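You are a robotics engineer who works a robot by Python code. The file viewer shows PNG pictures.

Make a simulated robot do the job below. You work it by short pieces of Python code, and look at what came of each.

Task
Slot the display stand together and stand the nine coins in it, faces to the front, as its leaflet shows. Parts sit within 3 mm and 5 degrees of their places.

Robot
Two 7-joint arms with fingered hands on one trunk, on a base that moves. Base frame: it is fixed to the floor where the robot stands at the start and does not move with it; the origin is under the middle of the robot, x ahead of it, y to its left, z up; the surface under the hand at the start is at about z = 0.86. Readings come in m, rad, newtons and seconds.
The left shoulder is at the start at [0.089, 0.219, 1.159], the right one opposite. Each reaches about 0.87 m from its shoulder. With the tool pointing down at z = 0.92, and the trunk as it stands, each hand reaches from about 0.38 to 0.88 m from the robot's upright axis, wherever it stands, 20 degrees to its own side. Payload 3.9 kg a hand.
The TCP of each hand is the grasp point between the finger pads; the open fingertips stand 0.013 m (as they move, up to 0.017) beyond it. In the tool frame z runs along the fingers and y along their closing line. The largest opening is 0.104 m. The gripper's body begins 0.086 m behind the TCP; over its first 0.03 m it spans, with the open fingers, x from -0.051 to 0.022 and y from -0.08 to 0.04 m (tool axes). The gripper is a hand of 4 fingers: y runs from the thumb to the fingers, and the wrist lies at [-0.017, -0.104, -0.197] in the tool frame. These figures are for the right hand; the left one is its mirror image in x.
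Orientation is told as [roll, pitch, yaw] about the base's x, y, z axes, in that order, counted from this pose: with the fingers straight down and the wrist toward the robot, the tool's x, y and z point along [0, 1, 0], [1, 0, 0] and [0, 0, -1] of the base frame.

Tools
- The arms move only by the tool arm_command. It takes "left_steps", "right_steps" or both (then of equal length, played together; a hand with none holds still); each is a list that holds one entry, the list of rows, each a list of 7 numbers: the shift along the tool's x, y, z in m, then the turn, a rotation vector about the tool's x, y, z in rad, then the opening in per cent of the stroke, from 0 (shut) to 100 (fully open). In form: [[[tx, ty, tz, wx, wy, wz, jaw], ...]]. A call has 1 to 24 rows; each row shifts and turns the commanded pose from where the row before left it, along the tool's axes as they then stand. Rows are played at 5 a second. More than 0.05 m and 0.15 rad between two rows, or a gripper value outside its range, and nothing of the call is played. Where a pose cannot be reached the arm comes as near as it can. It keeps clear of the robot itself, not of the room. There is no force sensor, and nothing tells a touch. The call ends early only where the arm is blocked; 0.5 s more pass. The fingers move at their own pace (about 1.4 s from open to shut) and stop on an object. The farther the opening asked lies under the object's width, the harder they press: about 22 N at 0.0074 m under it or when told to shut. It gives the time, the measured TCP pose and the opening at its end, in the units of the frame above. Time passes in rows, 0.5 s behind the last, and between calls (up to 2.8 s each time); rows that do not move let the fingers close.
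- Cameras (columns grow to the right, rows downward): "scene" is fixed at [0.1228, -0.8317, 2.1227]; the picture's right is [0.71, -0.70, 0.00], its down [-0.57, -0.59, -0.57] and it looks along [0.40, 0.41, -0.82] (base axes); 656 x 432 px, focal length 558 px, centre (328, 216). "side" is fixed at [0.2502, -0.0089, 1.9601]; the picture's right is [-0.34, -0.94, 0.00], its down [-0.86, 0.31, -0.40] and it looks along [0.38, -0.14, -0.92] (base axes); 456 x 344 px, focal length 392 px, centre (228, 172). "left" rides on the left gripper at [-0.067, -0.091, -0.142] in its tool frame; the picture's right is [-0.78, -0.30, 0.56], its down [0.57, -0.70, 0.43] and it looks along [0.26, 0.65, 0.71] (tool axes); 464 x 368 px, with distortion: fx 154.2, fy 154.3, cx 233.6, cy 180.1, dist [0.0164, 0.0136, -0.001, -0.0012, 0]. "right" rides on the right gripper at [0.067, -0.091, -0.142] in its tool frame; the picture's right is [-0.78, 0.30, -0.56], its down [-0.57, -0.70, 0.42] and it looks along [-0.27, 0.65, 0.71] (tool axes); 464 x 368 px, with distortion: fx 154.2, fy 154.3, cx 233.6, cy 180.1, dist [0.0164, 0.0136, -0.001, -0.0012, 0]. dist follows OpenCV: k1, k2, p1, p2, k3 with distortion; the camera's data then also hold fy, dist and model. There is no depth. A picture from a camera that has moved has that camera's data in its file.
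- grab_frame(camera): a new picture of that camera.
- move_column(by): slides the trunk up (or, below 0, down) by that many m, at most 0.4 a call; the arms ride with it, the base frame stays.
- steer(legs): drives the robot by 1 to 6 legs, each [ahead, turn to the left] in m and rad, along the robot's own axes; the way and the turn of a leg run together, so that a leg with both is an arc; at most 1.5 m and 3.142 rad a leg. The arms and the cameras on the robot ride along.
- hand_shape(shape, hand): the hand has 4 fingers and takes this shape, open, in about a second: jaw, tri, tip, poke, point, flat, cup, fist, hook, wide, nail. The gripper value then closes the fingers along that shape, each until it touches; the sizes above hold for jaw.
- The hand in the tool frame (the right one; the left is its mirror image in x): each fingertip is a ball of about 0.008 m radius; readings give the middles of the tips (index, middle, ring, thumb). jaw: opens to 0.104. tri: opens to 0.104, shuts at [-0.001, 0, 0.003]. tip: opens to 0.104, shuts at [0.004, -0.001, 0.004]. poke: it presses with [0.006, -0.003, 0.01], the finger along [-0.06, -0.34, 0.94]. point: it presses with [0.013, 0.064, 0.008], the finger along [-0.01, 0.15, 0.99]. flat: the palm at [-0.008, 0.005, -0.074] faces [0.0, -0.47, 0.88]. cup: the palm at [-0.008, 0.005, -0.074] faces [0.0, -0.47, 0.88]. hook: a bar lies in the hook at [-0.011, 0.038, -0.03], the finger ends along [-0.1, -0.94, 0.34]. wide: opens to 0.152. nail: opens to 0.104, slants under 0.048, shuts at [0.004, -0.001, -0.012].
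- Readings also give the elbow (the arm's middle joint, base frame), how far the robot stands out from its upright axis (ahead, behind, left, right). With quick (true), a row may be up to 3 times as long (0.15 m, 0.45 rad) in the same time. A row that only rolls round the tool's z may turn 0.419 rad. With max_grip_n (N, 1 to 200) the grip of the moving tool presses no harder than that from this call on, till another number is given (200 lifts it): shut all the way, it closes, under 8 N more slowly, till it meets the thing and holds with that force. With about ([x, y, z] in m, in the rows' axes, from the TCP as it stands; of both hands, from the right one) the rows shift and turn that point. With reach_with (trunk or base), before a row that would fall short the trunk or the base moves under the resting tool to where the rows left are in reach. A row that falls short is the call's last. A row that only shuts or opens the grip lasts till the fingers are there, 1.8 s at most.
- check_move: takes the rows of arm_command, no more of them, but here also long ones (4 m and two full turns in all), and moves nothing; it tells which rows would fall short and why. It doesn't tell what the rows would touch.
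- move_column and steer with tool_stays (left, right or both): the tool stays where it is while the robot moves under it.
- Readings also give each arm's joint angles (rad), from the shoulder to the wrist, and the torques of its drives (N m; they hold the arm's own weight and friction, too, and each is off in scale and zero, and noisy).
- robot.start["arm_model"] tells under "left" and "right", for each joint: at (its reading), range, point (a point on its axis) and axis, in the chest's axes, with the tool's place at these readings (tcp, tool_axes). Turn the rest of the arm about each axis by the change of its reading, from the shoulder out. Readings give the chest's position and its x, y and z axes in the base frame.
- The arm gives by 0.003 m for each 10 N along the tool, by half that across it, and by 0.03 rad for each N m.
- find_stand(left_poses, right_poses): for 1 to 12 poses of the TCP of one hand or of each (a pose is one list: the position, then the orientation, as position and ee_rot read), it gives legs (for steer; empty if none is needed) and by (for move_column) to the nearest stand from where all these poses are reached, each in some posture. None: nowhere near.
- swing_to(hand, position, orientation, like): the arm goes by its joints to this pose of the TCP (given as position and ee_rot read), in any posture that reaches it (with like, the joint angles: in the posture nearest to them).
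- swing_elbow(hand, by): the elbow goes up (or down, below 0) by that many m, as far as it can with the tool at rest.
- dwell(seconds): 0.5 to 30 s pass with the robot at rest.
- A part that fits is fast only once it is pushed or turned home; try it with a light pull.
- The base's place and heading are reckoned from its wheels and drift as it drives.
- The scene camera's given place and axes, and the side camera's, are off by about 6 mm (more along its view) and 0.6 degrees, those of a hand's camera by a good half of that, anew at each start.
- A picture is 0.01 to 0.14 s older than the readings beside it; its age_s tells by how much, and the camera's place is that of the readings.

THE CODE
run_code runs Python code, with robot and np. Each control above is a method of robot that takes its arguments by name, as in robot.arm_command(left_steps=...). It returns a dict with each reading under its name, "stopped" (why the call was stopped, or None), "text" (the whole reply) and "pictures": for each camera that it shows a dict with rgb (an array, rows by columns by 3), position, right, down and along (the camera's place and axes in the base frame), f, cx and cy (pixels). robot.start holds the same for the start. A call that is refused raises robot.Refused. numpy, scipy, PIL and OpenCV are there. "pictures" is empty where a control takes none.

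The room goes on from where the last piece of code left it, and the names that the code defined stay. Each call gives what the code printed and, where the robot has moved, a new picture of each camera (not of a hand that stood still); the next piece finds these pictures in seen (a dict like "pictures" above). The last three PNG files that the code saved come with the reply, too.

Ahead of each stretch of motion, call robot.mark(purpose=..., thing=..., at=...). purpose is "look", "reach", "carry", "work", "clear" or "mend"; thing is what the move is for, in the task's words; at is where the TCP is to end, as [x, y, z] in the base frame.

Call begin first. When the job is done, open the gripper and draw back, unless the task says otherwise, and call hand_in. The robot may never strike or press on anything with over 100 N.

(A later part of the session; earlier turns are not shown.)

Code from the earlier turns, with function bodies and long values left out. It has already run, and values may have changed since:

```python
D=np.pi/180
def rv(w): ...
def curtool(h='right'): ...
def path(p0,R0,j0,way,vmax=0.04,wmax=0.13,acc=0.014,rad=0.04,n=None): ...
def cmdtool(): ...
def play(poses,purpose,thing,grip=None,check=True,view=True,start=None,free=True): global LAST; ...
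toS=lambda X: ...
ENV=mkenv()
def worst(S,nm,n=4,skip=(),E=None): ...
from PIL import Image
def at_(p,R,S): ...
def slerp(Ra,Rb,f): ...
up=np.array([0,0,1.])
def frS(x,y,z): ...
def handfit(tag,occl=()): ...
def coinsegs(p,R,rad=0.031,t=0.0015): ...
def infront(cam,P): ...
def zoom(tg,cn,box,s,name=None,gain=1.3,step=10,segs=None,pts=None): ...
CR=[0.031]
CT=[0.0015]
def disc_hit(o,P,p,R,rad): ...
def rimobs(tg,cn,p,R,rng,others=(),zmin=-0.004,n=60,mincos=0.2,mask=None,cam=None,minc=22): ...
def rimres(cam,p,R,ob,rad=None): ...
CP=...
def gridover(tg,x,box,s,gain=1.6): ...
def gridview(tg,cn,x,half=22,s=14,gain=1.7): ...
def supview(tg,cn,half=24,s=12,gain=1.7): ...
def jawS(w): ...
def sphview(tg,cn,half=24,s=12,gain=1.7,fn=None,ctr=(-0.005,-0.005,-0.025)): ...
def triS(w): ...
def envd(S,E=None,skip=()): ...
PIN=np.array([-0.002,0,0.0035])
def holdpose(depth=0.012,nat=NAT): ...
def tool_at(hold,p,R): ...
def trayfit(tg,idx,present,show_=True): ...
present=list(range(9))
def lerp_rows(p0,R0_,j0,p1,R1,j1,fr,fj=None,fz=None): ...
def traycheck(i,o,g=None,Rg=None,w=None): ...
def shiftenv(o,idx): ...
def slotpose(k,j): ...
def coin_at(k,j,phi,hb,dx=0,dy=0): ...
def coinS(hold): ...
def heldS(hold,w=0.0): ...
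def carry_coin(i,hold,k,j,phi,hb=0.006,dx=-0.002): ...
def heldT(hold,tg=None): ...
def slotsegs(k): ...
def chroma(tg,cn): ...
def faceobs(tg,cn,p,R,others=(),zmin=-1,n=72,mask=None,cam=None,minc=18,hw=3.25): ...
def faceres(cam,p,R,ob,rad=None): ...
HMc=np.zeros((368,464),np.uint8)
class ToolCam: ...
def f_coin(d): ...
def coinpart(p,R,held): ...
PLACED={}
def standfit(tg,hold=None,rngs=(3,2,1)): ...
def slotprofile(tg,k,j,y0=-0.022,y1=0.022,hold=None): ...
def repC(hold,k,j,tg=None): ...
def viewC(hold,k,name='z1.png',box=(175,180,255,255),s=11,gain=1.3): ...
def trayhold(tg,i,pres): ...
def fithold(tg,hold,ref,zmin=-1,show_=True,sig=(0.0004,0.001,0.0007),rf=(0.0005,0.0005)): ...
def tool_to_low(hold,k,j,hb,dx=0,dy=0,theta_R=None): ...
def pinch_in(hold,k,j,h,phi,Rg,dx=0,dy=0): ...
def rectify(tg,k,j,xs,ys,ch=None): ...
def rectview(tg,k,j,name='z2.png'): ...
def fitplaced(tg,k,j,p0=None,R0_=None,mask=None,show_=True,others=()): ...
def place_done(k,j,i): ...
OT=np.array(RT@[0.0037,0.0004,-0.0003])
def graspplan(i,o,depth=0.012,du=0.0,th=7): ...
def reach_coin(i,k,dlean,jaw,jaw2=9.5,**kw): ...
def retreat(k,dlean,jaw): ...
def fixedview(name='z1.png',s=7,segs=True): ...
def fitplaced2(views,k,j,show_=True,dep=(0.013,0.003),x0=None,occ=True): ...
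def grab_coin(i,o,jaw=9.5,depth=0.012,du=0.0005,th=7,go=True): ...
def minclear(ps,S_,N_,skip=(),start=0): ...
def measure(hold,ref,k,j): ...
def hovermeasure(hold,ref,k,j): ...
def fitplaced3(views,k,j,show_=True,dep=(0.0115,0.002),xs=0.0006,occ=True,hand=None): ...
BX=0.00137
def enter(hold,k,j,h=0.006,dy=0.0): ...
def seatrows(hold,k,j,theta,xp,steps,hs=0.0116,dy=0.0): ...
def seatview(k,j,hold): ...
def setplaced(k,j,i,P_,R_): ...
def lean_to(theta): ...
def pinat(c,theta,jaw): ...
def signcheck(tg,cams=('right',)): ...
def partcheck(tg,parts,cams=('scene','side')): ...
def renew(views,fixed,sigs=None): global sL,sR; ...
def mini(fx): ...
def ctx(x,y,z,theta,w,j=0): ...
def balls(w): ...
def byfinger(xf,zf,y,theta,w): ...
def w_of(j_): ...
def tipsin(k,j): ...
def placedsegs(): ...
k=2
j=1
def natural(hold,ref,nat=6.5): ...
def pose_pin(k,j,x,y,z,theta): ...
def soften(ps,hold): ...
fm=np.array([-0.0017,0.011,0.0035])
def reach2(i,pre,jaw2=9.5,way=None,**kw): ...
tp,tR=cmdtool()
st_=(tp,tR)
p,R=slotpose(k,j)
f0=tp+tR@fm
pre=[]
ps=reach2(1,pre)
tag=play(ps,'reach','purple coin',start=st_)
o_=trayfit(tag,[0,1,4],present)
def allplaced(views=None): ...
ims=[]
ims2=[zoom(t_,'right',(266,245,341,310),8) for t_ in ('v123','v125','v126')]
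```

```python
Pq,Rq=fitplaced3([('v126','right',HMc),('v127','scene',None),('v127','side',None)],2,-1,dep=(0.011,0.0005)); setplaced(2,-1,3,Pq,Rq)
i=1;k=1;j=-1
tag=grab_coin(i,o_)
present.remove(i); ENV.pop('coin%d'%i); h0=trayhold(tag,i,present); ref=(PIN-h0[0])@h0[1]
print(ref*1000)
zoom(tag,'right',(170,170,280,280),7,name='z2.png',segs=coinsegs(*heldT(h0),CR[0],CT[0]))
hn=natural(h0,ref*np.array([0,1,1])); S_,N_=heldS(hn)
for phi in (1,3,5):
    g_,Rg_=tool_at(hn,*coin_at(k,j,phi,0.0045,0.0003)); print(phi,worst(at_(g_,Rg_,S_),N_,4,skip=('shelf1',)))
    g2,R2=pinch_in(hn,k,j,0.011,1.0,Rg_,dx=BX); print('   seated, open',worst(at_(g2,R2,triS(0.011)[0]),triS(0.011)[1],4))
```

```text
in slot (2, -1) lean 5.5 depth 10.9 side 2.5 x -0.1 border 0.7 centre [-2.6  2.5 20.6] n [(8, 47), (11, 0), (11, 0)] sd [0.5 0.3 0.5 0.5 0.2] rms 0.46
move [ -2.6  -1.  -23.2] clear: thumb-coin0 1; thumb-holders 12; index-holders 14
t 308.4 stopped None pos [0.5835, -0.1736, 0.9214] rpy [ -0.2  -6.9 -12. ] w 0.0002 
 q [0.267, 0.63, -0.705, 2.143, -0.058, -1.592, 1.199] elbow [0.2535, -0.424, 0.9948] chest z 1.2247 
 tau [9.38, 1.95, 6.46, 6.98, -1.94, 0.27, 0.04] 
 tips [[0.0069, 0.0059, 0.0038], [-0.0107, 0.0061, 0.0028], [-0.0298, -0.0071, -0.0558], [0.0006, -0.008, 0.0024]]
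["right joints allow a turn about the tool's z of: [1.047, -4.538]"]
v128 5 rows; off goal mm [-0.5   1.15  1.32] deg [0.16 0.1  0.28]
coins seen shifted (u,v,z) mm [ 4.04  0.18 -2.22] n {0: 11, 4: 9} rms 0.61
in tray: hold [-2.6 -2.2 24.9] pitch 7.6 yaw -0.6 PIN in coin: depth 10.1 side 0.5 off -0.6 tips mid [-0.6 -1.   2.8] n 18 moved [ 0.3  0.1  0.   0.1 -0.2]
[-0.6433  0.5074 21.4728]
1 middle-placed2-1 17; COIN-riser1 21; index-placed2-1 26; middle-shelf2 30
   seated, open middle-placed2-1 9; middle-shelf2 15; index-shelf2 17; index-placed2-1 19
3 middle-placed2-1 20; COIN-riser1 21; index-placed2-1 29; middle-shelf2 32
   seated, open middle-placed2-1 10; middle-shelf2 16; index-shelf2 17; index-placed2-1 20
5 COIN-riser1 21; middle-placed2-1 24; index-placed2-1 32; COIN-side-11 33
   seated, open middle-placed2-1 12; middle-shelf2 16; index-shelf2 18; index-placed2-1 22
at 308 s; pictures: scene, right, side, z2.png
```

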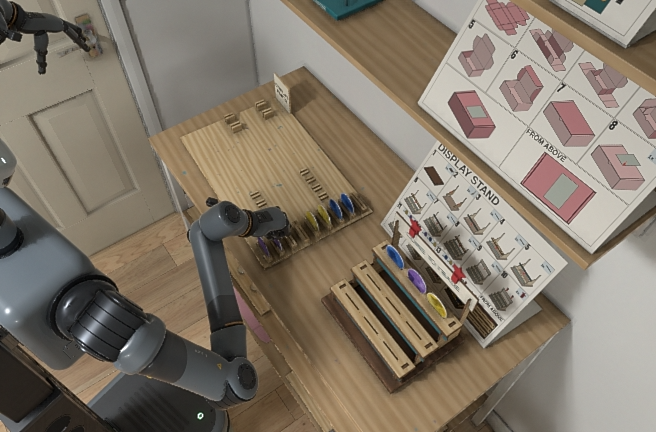

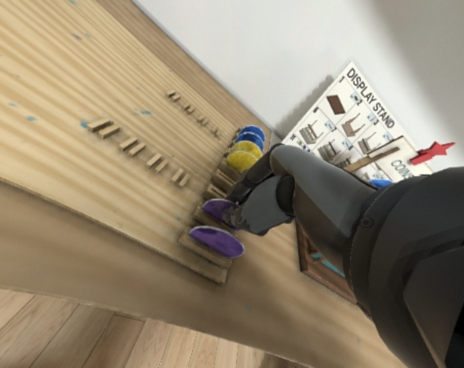

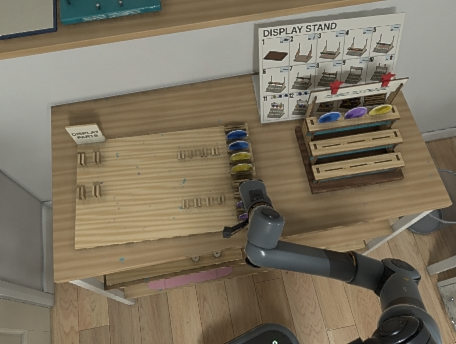

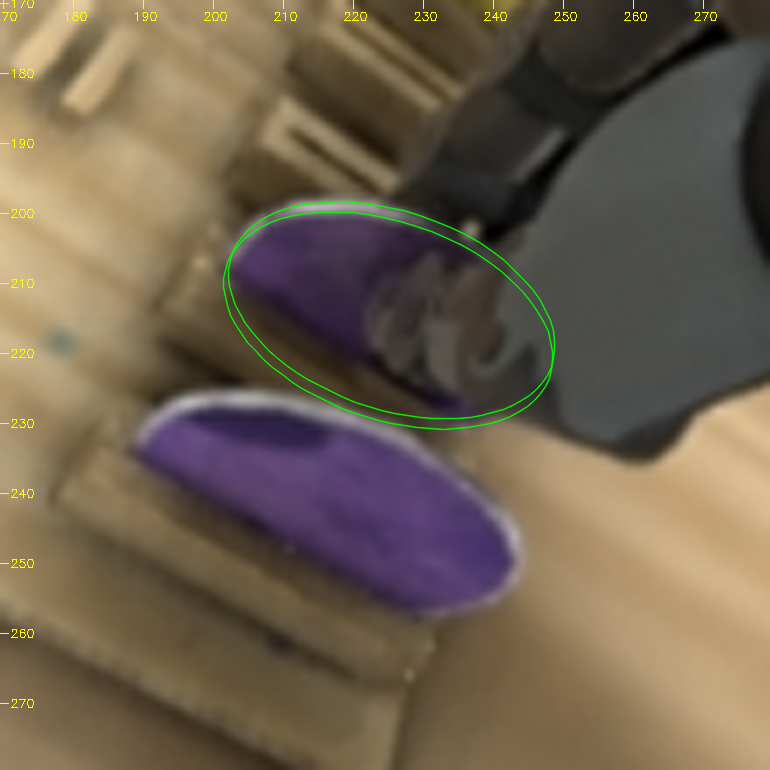

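```python
ps,st_=carry_coin(i,hn,k,j,2,hb=0.0045,dx=0.0003)
for q_ in ps: print(np.round(toS(q_[0])*1000,1),round(np.arcsin(q_[1][2,1])/D,1))
minclear(ps,*heldS(hn),start=3)
minclear(ps[:-2],*heldS(hn),start=3)
```

```text
[-121.6  339.8   49.4] 7.0
[-121.6  339.8   59.6] 7.0
[-121.5  339.6   84.2] 7.0
[-114.4  324.4  111.1] 7.1
[-97.1 287.5 124.5] 7.4
[-79.3 249.5 136.9] 7.7
[-63.  210.8 147.7] 8.0
[-51.  170.2 153.7] 8.2
[-43.4 127.6 154.7] 8.3
[-37.7  84.2 153.6] 8.4
[-32.1  40.8 152.5] 8.4
[-26.4  -2.6 151.3] 8.5
[-20.6 -41.1 148.4] 8.5
[-14.3 -63.4 140.3] 8.5
[-11.5 -72.4 136.4] 8.5
margin 0.24; COIN-shelf1 5@14; middle-placed2-1 19@14
margin 0.24; COIN-shelf1 17@12
at 308 s; pictures: none, as the robot has not moved
```

```python
tag=play(ps,'carry','purple coin',start=st_)
hold=hovermeasure(hn,ref*np.array([0,1,1]),k,j)
for jj in (-1,0,1): fitplaced3([(tag,'right',HMc)],2,jj,dep=(0.011,0.0005))
```

```text
t 312.1 stopped None pos [0.6227, -0.5982, 1.0154] rpy [ 0.  -8.5 -9.5] w 0.0008 
 q [-0.068, 0.932, 0.422, 1.817, 0.813, -1.21, 0.211] elbow [0.172, -0.5218, 1.061] chest z 1.2253 
 tau [7.88, 10.03, 8.87, 5.89, -1.17, 0.64, 0.03] 
 tips [[0.0063, 0.0067, 0.0026], [-0.0107, 0.0061, 0.0028], [-0.0296, -0.0048, -0.0642], [0.0006, -0.008, 0.0024]]
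["right joints allow a turn about the tool's z of: [1.571, -2.094]"]
v129 15 rows; off goal mm [ 3.15  1.72 -0.2 ] deg [ 0.07 -0.01  0.26]
hold [-2.6 -1.8 23.4] pitch 6.1 yaw -1.2 depth 11.6 side 0.6 off -0.3 border 0.30 n 19 49 rms 0.39 sd [0.5 0.4 0.8 0.5 0.8 0.4]
d_v129right [-2.42 -0.48 -1.65 -2.57  1.83 -2.59] sd [0.04 0.04 0.05 0.44 0.34 0.2 ]
lowest point in slot frame [ 2.19 -0.78  6.39] x at mouth 2.48 lean 2.6 yaw -0.9
slit [[0.38, 3.8, 23.0], [0.08, 3.62, 23.0], [0.05, 3.49, 23.0]]
in slot (2, -1) lean 4.6 depth 10.9 side 3.6 x 0.1 border 2.0 centre [-2.   3.6 20.5] n [(4, 19)] sd [1.1 0.5 0.6 0.6 0.6] rms 0.87
in slot (2, 0) lean 0.9 depth 10.9 side -1.3 x 0.2 border 0.3 centre [-0.2 -1.3 20.7] n [(21, 47)] sd [1.  0.5 0.2 0.6 0.2] rms 0.73
in slot (2, 1) lean 2.5 depth 11.1 side 1.7 x 0.1 border 0.5 centre [-1.   1.7 20.5] n [(18, 47)] sd [0.7 0.4 0.2 0.5 0.1] rms 0.42
at 312 s; pictures: scene, right, side, z1.png, z2.png
```

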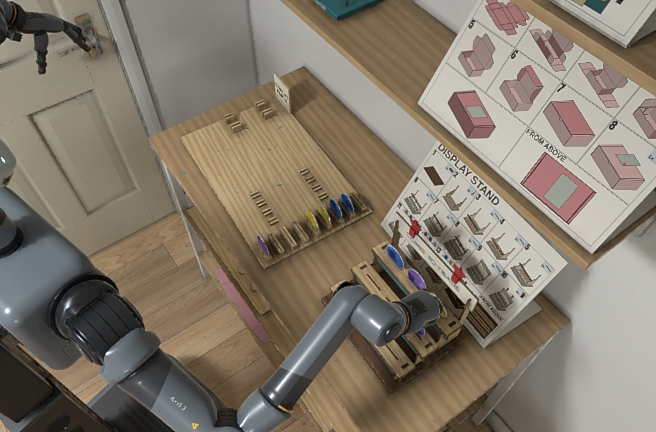

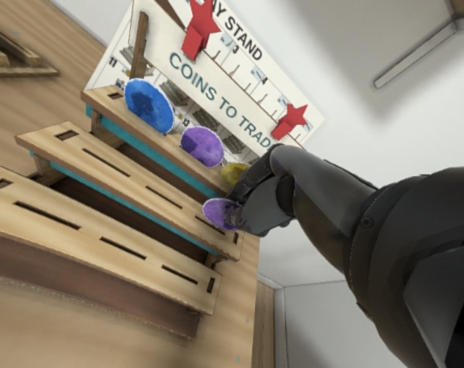

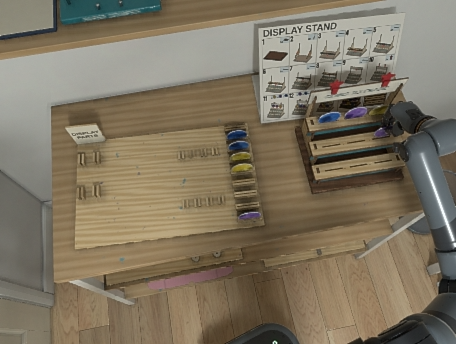

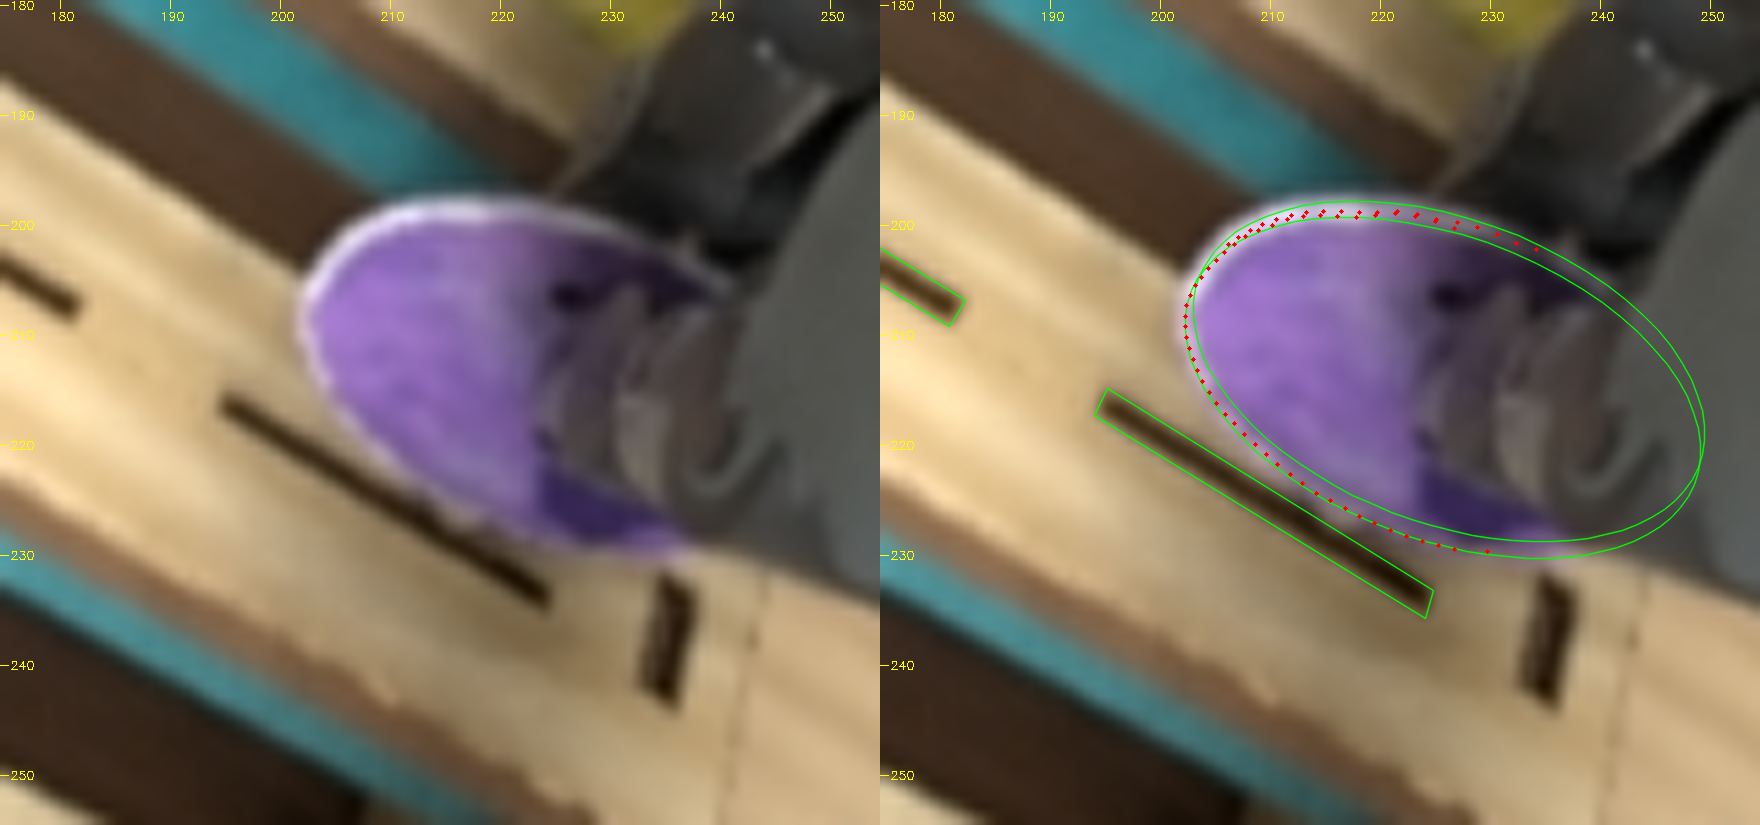

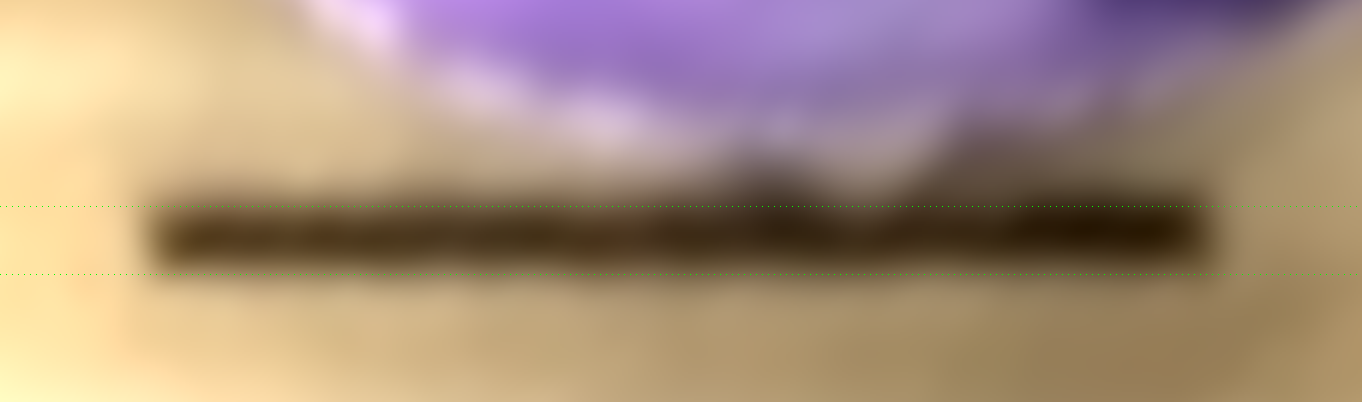

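```python
ps,so=enter(hold,k,j,h=0.005)
tag=play(ps,'carry','purple coin')
standfit(tag,hold)
hh=fithold(tag,hold,ref*np.array([0,1,1]),zmin=-0.022,rf=(0.0008,0.0004)); repC(hh,k,j); viewC(hh,k); rectview(tag,k,j)
print(tipsin(k,j))
```

```text
lowest point in slot frame [ 2.19 -0.78  6.39] x at mouth 2.48 lean 2.6 yaw -0.9
slit 0.08 [[-0.7, 0.6, -2.7], [-0.8, 0.7, -5.4], [-0.8, 0.7, -8.4], [-0.7, 0.7, -11.4]]
t 313.1 stopped None pos [0.6227, -0.5982, 1.0031] rpy [ 0.  -8.5 -8.8] w 0.0003 
 q [-0.079, 0.918, 0.414, 1.81, 0.813, -1.185, 0.188] elbow [0.1688, -0.52, 1.0563] chest z 1.2253 
 tau [7.14, 9.33, 8.83, 5.95, -1.32, 0.66, 0.03] 
 tips [[0.0074, 0.0064, 0.0036], [-0.0107, 0.0061, 0.0028], [-0.03, -0.0038, -0.0641], [-0.0003, -0.0071, 0.0027]]
["right joints allow a turn about the tool's z of: [3.142, -2.269]"]
v130 4 rows; off goal mm [2.32 2.83 0.66] deg [-0.02  0.13  0.01]
d_v130right [-2.67 -0.38 -0.5  -1.81  0.21 -2.51] sd [0.04 0.04 0.05 0.44 0.32 0.19]
hold [-2.4 -2.1 23.6] pitch 7.0 yaw -1.5 depth 11.3 side 0.4 off -0.3 border 0.30 n 18 27 rms 0.42 sd [0.6 0.4 0.9 1.1 1.1 0.5]
lowest point in slot frame [ 1.25  0.1  -5.17] x at mouth 1.09 lean 1.7 yaw -0.4
[[5.5, 9.9, 47.5], [5.4, -8.2, 48.2], [-7.8, 2.0, 46.3]]
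at 313 s; pictures: scene, right, side, z1.png, z2.png
```

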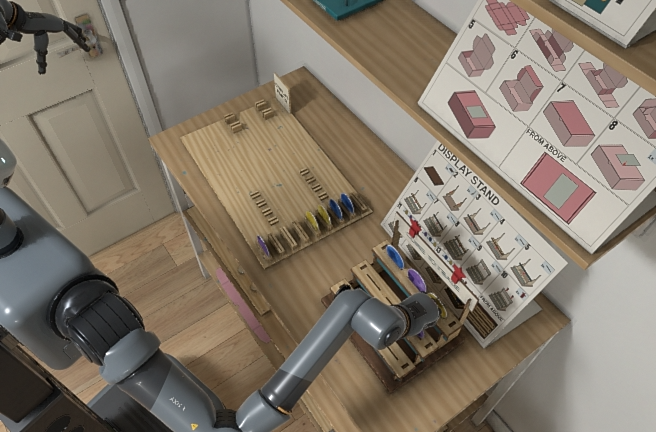

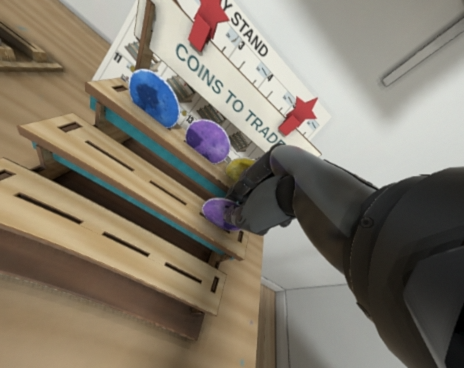

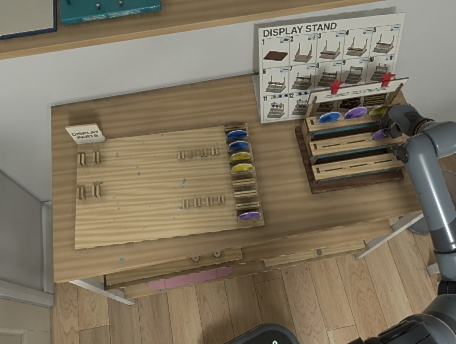

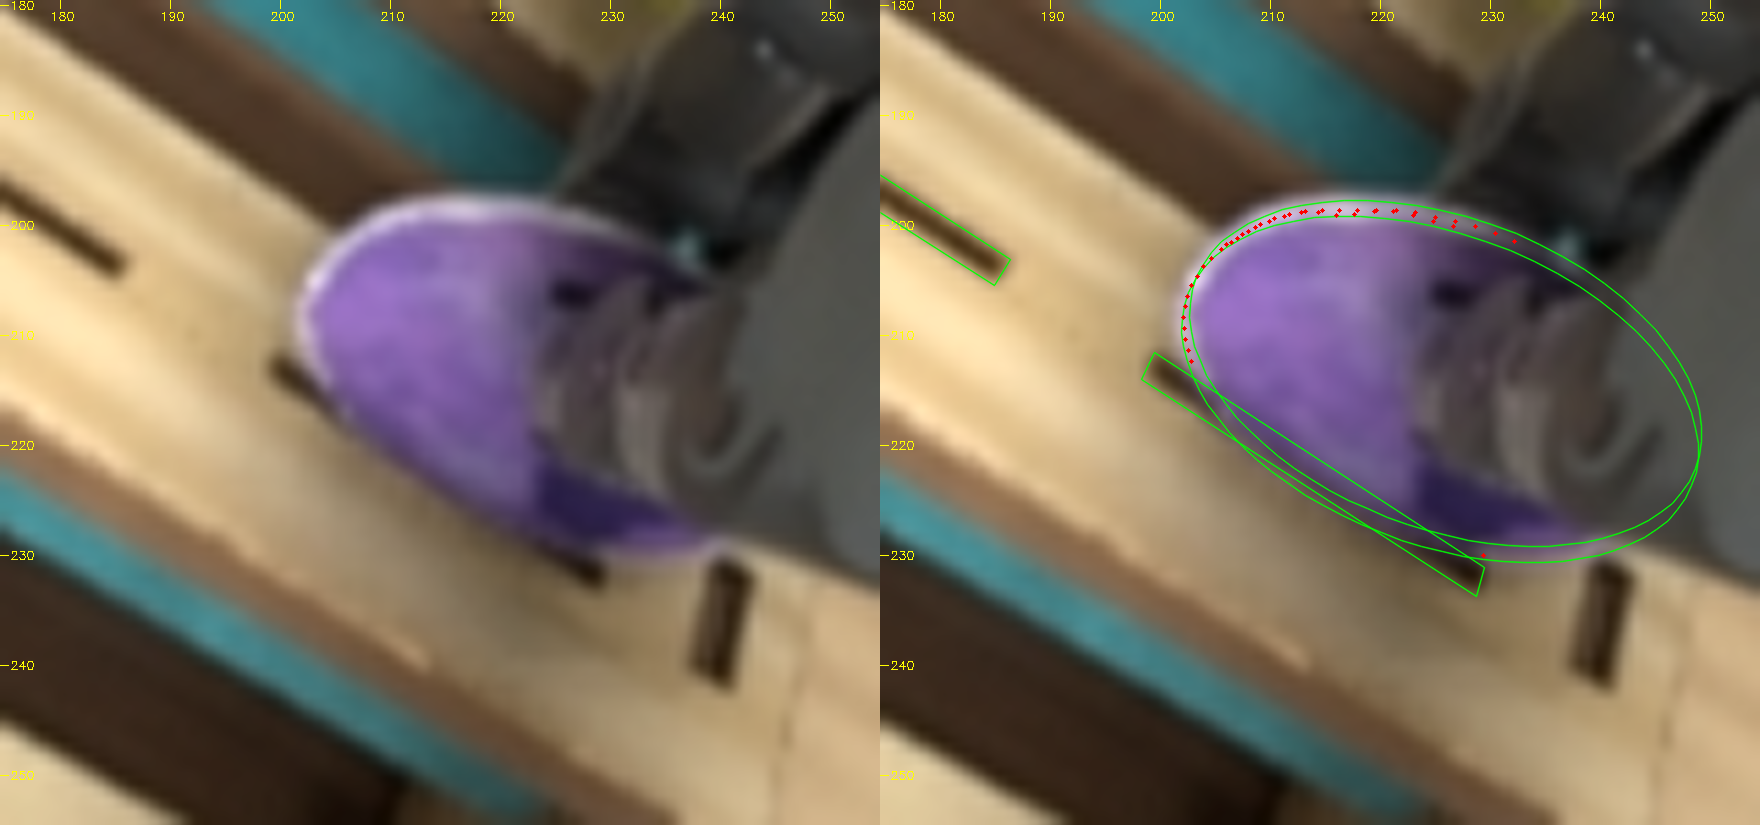

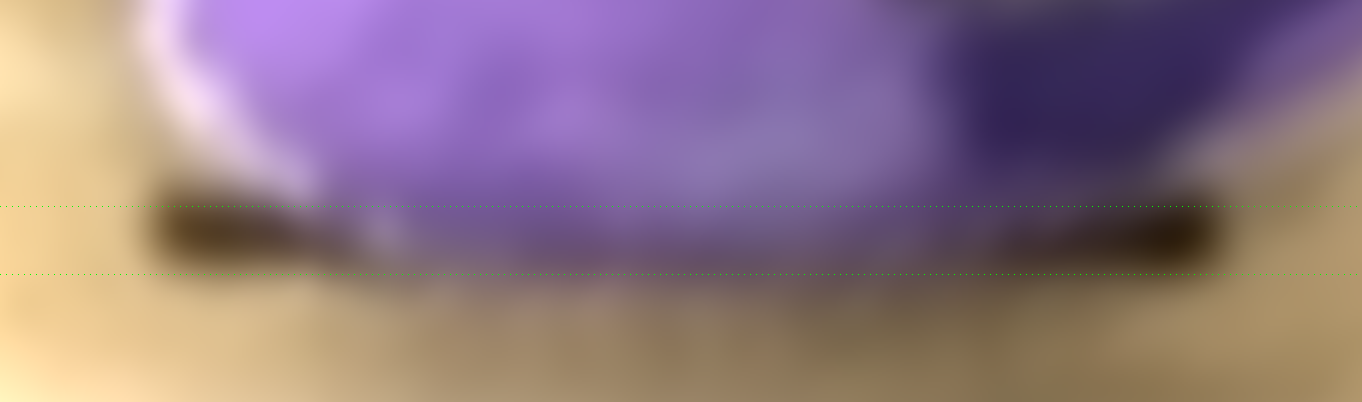

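```python
def seat_plain(hh,k,j,dy=-0.0002,hs=0.0111,dx=0.0):
    tp,tR=curtool(); p_,R_=slotpose(k,j); low=repC(hh,k,j)
    dv=np.array([dx,dy-low[1],-hs-low[2]])
    print('move',np.round(dv*1000,2))
    return [(tp+R_@(dv*np.array([0.8,0.8,0.6])),tR,0),(tp+R_@dv,tR,0)]
ps=seat_plain(hh,k,j)
tag=play(ps,'carry','purple coin',grip=6)
Pq,Rq=seatview(k,j,hh)
```

```text
lowest point in slot frame [ 1.25  0.1  -5.17] x at mouth 1.09 lean 1.7 yaw -0.4
move [ 0.   -0.3  -5.93]
t 314.0 stopped None pos [0.622, -0.5999, 0.9966] rpy [ 0.1 -8.5 -8.8] w 0.0003 
 q [-0.084, 0.909, 0.41, 1.805, 0.808, -1.173, 0.183] elbow [0.1694, -0.5219, 1.0559] chest z 1.2254 
 tau [7.24, 9.43, 9.09, 6.13, -1.18, 0.6, 0.06] 
 tips [[0.0074, 0.0064, 0.0036], [-0.0111, 0.0058, 0.0038], [-0.03, -0.0038, -0.0641], [0.0, -0.0081, 0.0032]]
["right joints allow a turn about the tool's z of: [1.745, -2.269]"]
v131 2 rows; off goal mm [1.72 2.1  0.39] deg [ 0.    0.15 -0.01]
d_v131right [-2.48 -0.79 -0.01 -2.25 -0.01 -3.21] sd [0.04 0.04 0.05 0.44 0.33 0.2 ]
pinch in slot frame [-1.05 -0.6  39.95]
in slot (1, -1) lean 2.6 depth 11.0 side -1.0 x 0.1 border -0.2 centre [-1.1 -1.  20.6] n [(15, 17)] sd [0.8 0.6 0.3 0.6 0.3] rms 0.46
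tips across the slot [[5.1, 8.9, 40.8], [4.9, -9.6, 40.5], [-9.1, 1.2, 39.0]]
at 314 s; pictures: scene, right, side, z1.png, z2.png
```

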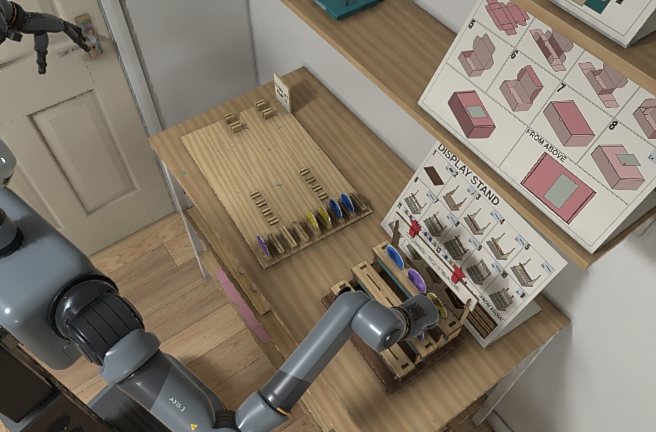

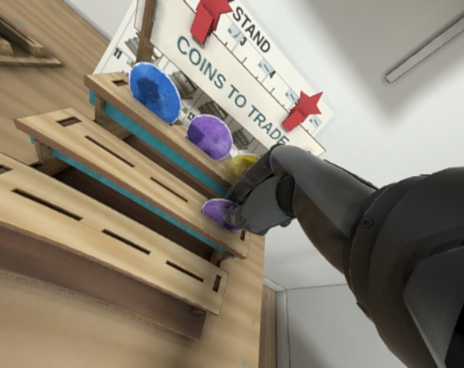

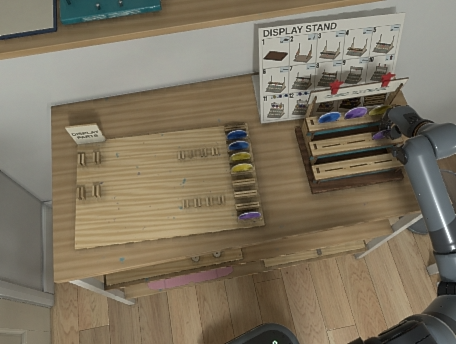

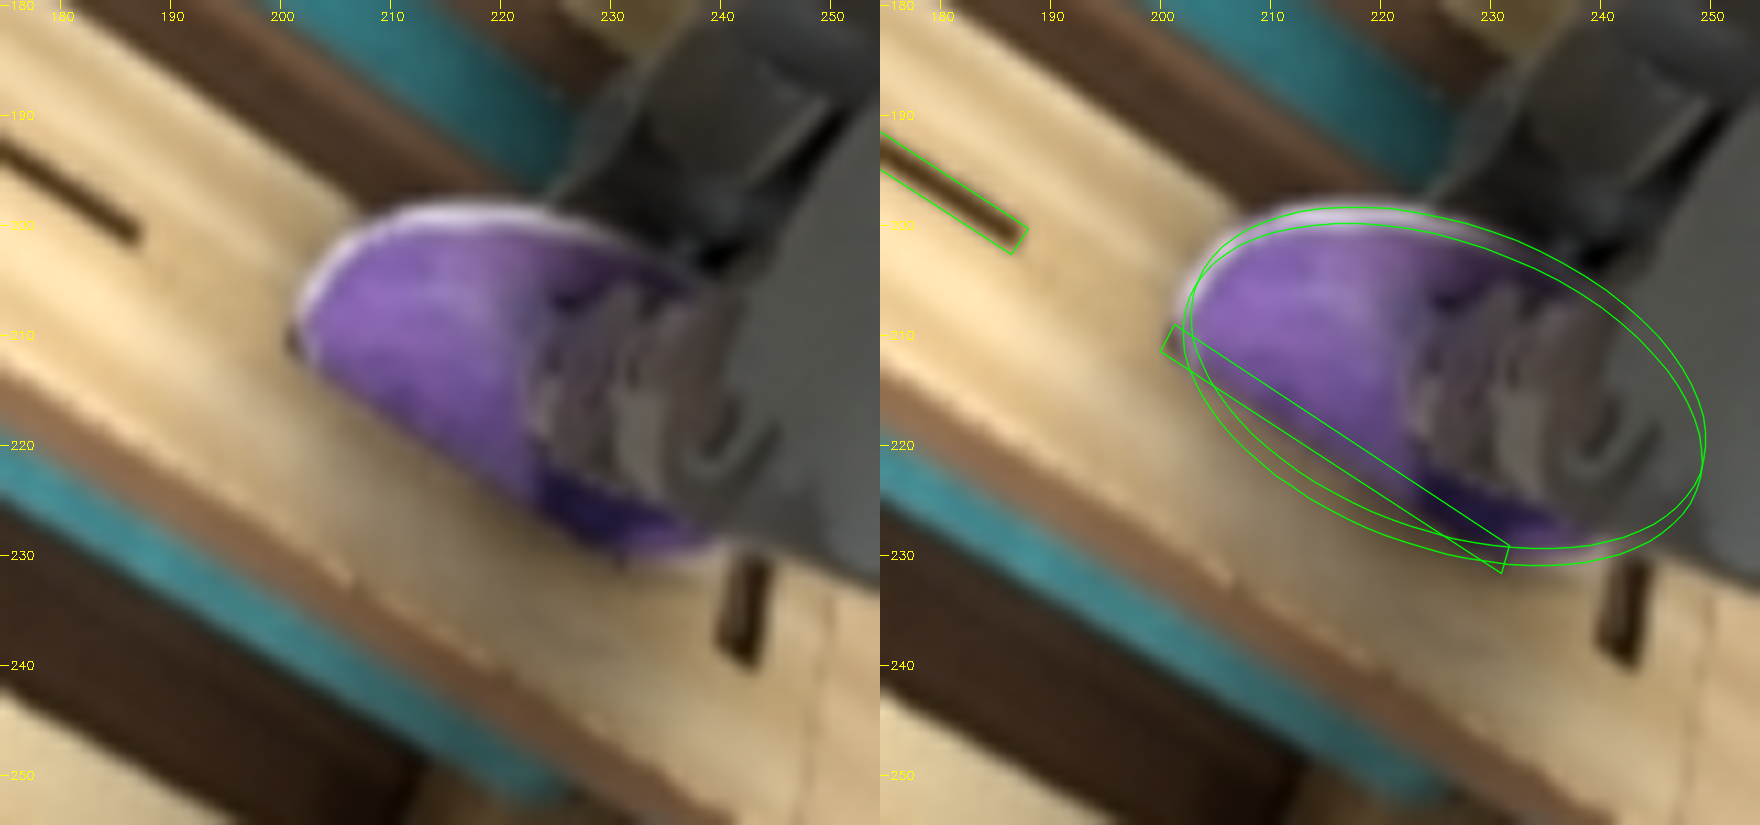

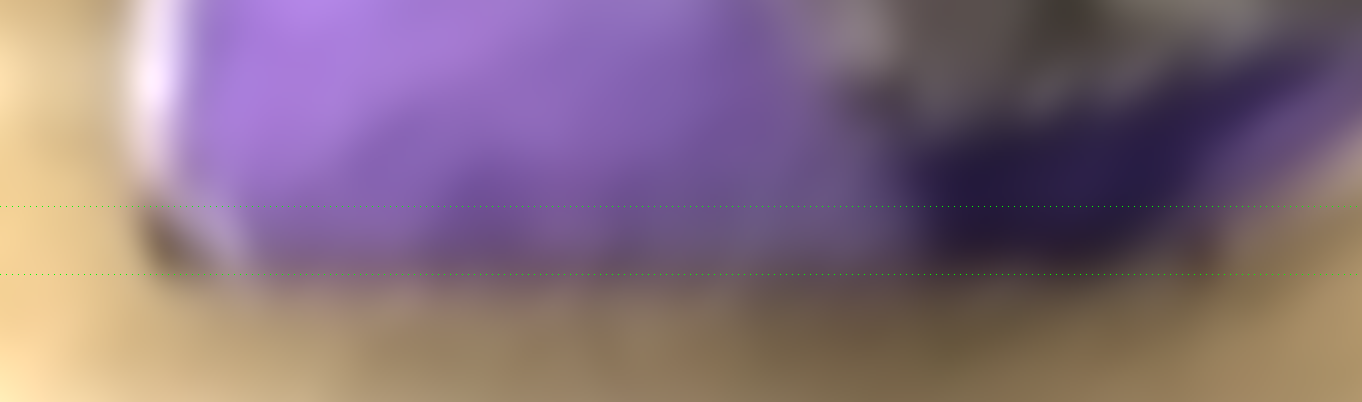

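```python
pc,Rc=cmdtool()
tag=play([(pc,Rc,9.5)],'clear','purple coin',start=(pc,Rc))
Pq,Rq=seatview(k,j,hh)
for jj in (0,1): fitplaced3([(tag,'right',HMc)],2,jj,dep=(0.011,0.0005))
```

```text
t 315.4 stopped None pos [0.6221, -0.5998, 0.9967] rpy [ 0.1 -8.5 -8.8] w 0.0092 
 q [-0.084, 0.909, 0.41, 1.805, 0.808, -1.173, 0.185] elbow [0.1694, -0.5219, 1.0559] chest z 1.2254 
 tau [7.22, 9.57, 8.96, 6.03, -1.2, 0.63, 0.03] 
 tips [[0.0079, 0.0129, 0.0038], [-0.011, 0.0128, 0.0037], [-0.03, -0.007, -0.0545], [-0.0002, -0.014, 0.0033]]
["right joints allow a turn about the tool's z of: [1.745, -2.269]"]
v132 1 rows; off goal mm [2.59 1.43 1.16] deg [ 0.12 -0.09  0.16]
d_v132right [-2.51 -0.74  0.07 -2.25  0.19 -3.18] sd [0.04 0.04 0.05 0.43 0.33 0.2 ]
pinch in slot frame [-1.01 -0.54 39.97]
in slot (1, -1) lean 4.7 depth 10.9 side -1.2 x 0.1 border -0.3 centre [-2.  -1.2 20.5] n [(15, 17)] sd [0.7 0.6 0.3 0.6 0.3] rms 0.48
tips across the slot [[11.6, 9.6, 41.7], [11.9, -9.3, 41.7], [-14.9, 1.0, 38.0]]
in slot (2, 0) lean -0.5 depth 11.7 side -1.2 x 0.2 border 0.2 centre [ 0.4 -1.2 19.9] n [(24, 47)] sd [1.4 0.6 0.1 0.6 0.2] rms 0.55
in slot (2, 1) lean 4.0 depth 10.8 side 1.7 x 0.5 border 0.4 centre [-1.3  1.7 20.7] n [(17, 47)] sd [0.8 0.4 0.3 0.7 0.1] rms 0.50
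at 315 s; pictures: scene, right, side, z1.png, z2.png
```

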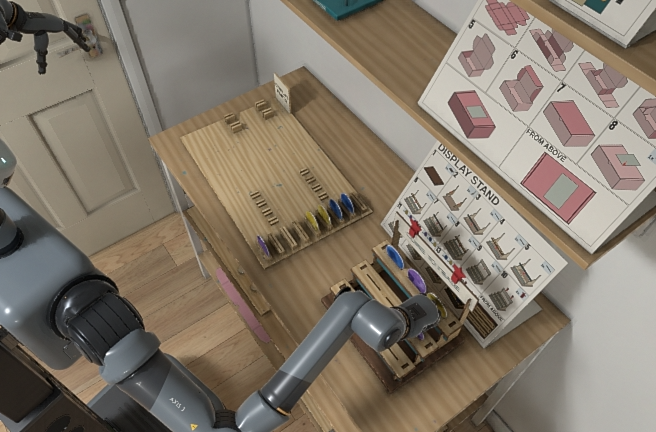

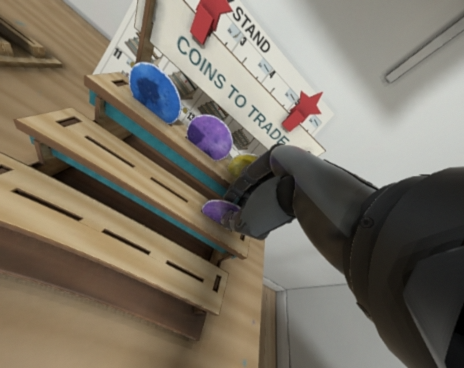

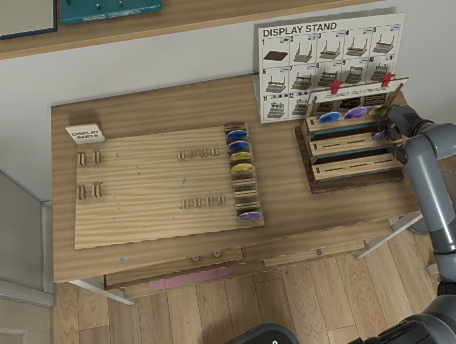

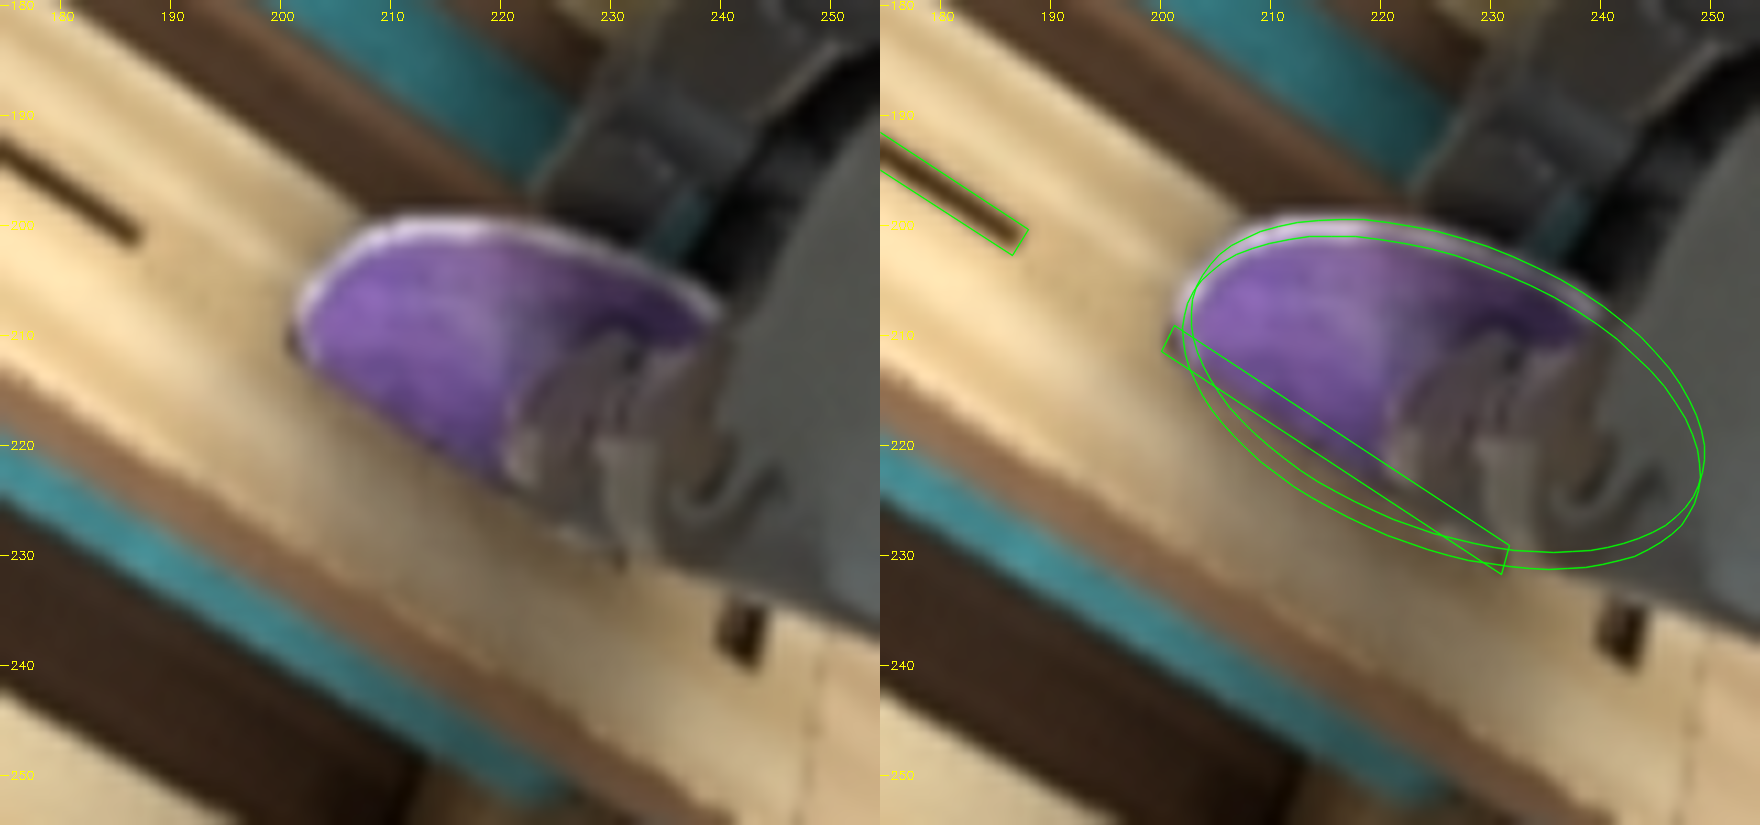

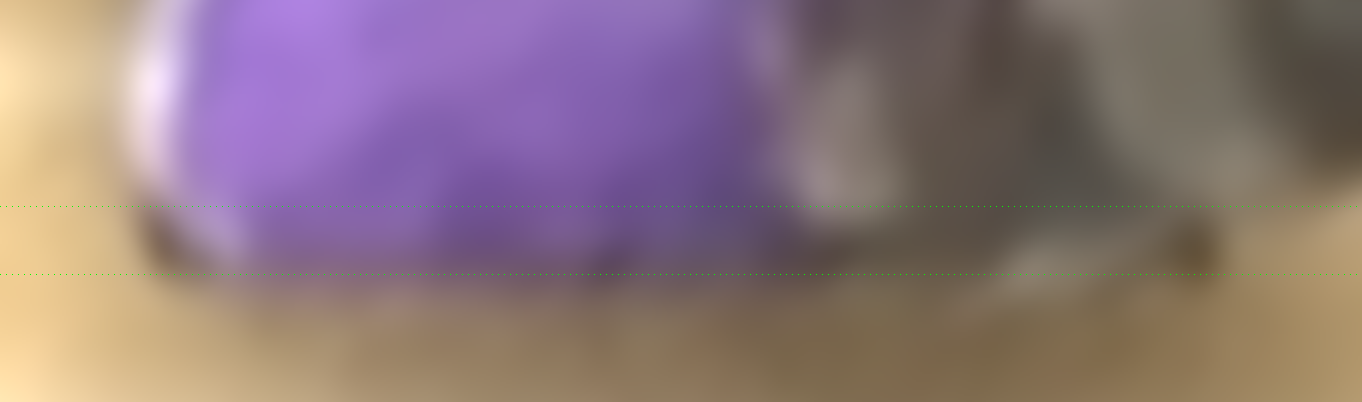

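```python
setplaced(k,j,i,Pq,Rq)
def pre_low(k,jw=9.5,dx0=-0.001):
    tp,tR=cmdtool(); R_=slotpose(k,0)[1]
    return [(tp+R_@np.array(d_),tR,jw) for d_ in ([dx0,0,0.004],[dx0-0.0008,0,0.015],[dx0-0.003,0.005,0.029])],(tp,tR)
pre,st_=pre_low(k)
g_,Rg_=graspplan(7,OT); R0_=pre[-1][1]
way=[(frS(-18,-30,152),R0_,9.5),(frS(-12,175,146),slerp(R0_,Rg_,0.6),9.5)]
ps=reach2(7,pre,way=way)
for q_ in ps: print(np.round(toS(q_[0])*1000,1),round(np.arcsin(q_[1][2,1])/D,1),round(q_[2],1))
minclear(ps,*triS(0.011),start=0);minclear(ps[:-2],*triS(0.011),start=2)
```

```text
[-12.6 -72.3 122.8] 8.5 9.5
[-13.4 -72.3 133.8] 8.5 9.5
[-15.6 -67.3 147.8] 8.5 9.5
[-16.3 -55.9 149.1] 8.5 9.5
[-17.7 -28.2 151.5] 8.5 9.5
[-16.7  15.6 150.7] 8.3 9.5
[-15.4  59.3 149.4] 8.1 9.5
[-14.1 103.1 148.1] 7.9 9.5
[-10.5 145.9 145.9] 7.7 9.5
[  1.5 185.3 140.4] 7.6 9.5
[ 22.2 221.3 131.4] 7.4 9.5
[ 47.4 255.4 120.6] 7.3 9.5
[ 72.6 289.6 109.8] 7.2 9.5
[ 97.5 323.3  98.6] 7.0 9.5
[103.3 331.   78.1] 7.0 9.5
[103.3 331.   66.6] 7.0 9.5
margin 0.42; thumb-placed1-1 3@0; thumb-coin7 5@15; index-placed1-1 6@0; middle-placed1-1 6@0; middle-placed2-1 13@0; middle-coin7 13@15; index-coin7 13@15; middle-shelf2 19@0
margin 0.42; thumb-placed1-1 13@2; middle-placed1-1 14@2; index-placed1-1 16@2
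at 315 s; pictures: none, as the robot has not moved
```

```python
tag=play(ps,'reach','blue coin',start=st_)
o_=trayfit(tag,[5,6,7],present); traycheck(7,o_)
allplaced()
print('purple top, when it leaned back:')
for t_ in ('v115','v116','v117','v118'):
    try: fitplaced3([(t_,'scene',None),(t_,'side',None)],2,0,dep=(0.0113,0.0005))
    except Exception as e: print(t_,e)
fixedview()
zoom(tag,'right',(170,170,280,280),7,name='z2.png',segs=sum([coinsegs(CP[i_][0]+o_,CP[i_][1],CR[0],CT[0]) for i_ in present],[]))
```

```text
t 319.1 stopped None pos [0.8023, -0.2198, 0.9448] rpy [ -0.2  -6.7 -12.3] w 0.0093 
 q [0.74, 0.525, -0.564, 1.349, 0.216, -1.258, 0.944] elbow [0.3697, -0.3629, 1.0576] chest z 1.2229 
 tau [16.73, 4.18, 7.65, 7.18, -1.69, 0.41, 0.0] 
 tips [[0.0079, 0.0129, 0.0038], [-0.011, 0.0128, 0.0037], [-0.0304, -0.0068, -0.0541], [-0.0002, -0.014, 0.0033]]
["right joints allow a turn about the tool's z of: [1.222, -1.571]"]
v133 16 rows; off goal mm [0.12 3.07 1.03] deg [ 0.2   0.22 -0.12]
coins seen shifted (u,v,z) mm [ 1.58  1.78 -0.63] n {5: 23, 6: 22, 7: 9} rms 0.49
tips against the coin (u,v,z over its top) mm [[14.8, 10.6, 14.0], [14.6, -8.3, 14.0], [-12.0, 2.7, 11.3]]
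in slot (2, 0) lean 1.0 depth 11.3 side -0.6 x -0.2 border 0.6 centre [-0.7 -0.6 20.3] n [(11, 0), (10, 0)] sd [0.9 0.5 0.8 0.6 0.4] rms 0.36
in slot (2, -1) lean 5.1 depth 11.3 side 1.9 x -0.5 border 0.6 centre [-2.8  1.9 20.2] n [(11, 0), (11, 0)] sd [1.  0.5 1.  0.8 0.4] rms 0.61
in slot (2, 1) lean 3.5 depth 11.3 side 1.8 x -0.2 border 0.6 centre [-1.8  1.8 20.2] n [(11, 0), (11, 0)] sd [0.8 0.5 0.7 0.6 0.4] rms 0.26
in slot (1, -1) lean 4.7 depth 11.3 side -0.3 x -0.2 border 0.6 centre [-2.3 -0.3 20.2] n [(11, 0), (10, 0)] sd [0.8 0.5 0.9 0.6 0.4] rms 0.33
purple top, when it leaned back:
in slot (2, 0) lean -3.2 depth 11.3 side -0.6 x -0.1 border 0.6 centre [ 1.3 -0.6 20.2] n [(7, 0), (11, 0)] sd [0.9 0.5 0.8 0.6 0.4] rms 0.25
in slot (2, 0) lean -3.1 depth 11.3 side -0.6 x -0.1 border 0.6 centre [ 1.3 -0.6 20.2] n [(8, 0), (11, 0)] sd [0.9 0.5 0.8 0.6 0.4] rms 0.26
in slot (2, 0) lean -3.2 depth 11.3 side -0.8 x -0.1 border 0.6 centre [ 1.3 -0.8 20.2] n [(8, 0), (11, 0)] sd [0.9 0.5 0.8 0.6 0.4] rms 0.27
in slot (2, 0) lean -3.1 depth 11.3 side -0.6 x -0.1 border 0.6 centre [ 1.3 -0.6 20.2] n [(8, 0), (11, 0)] sd [0.9 0.5 0.8 0.6 0.4] rms 0.25
at 319 s; pictures: scene, right, side, z1.png, z2.png
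```

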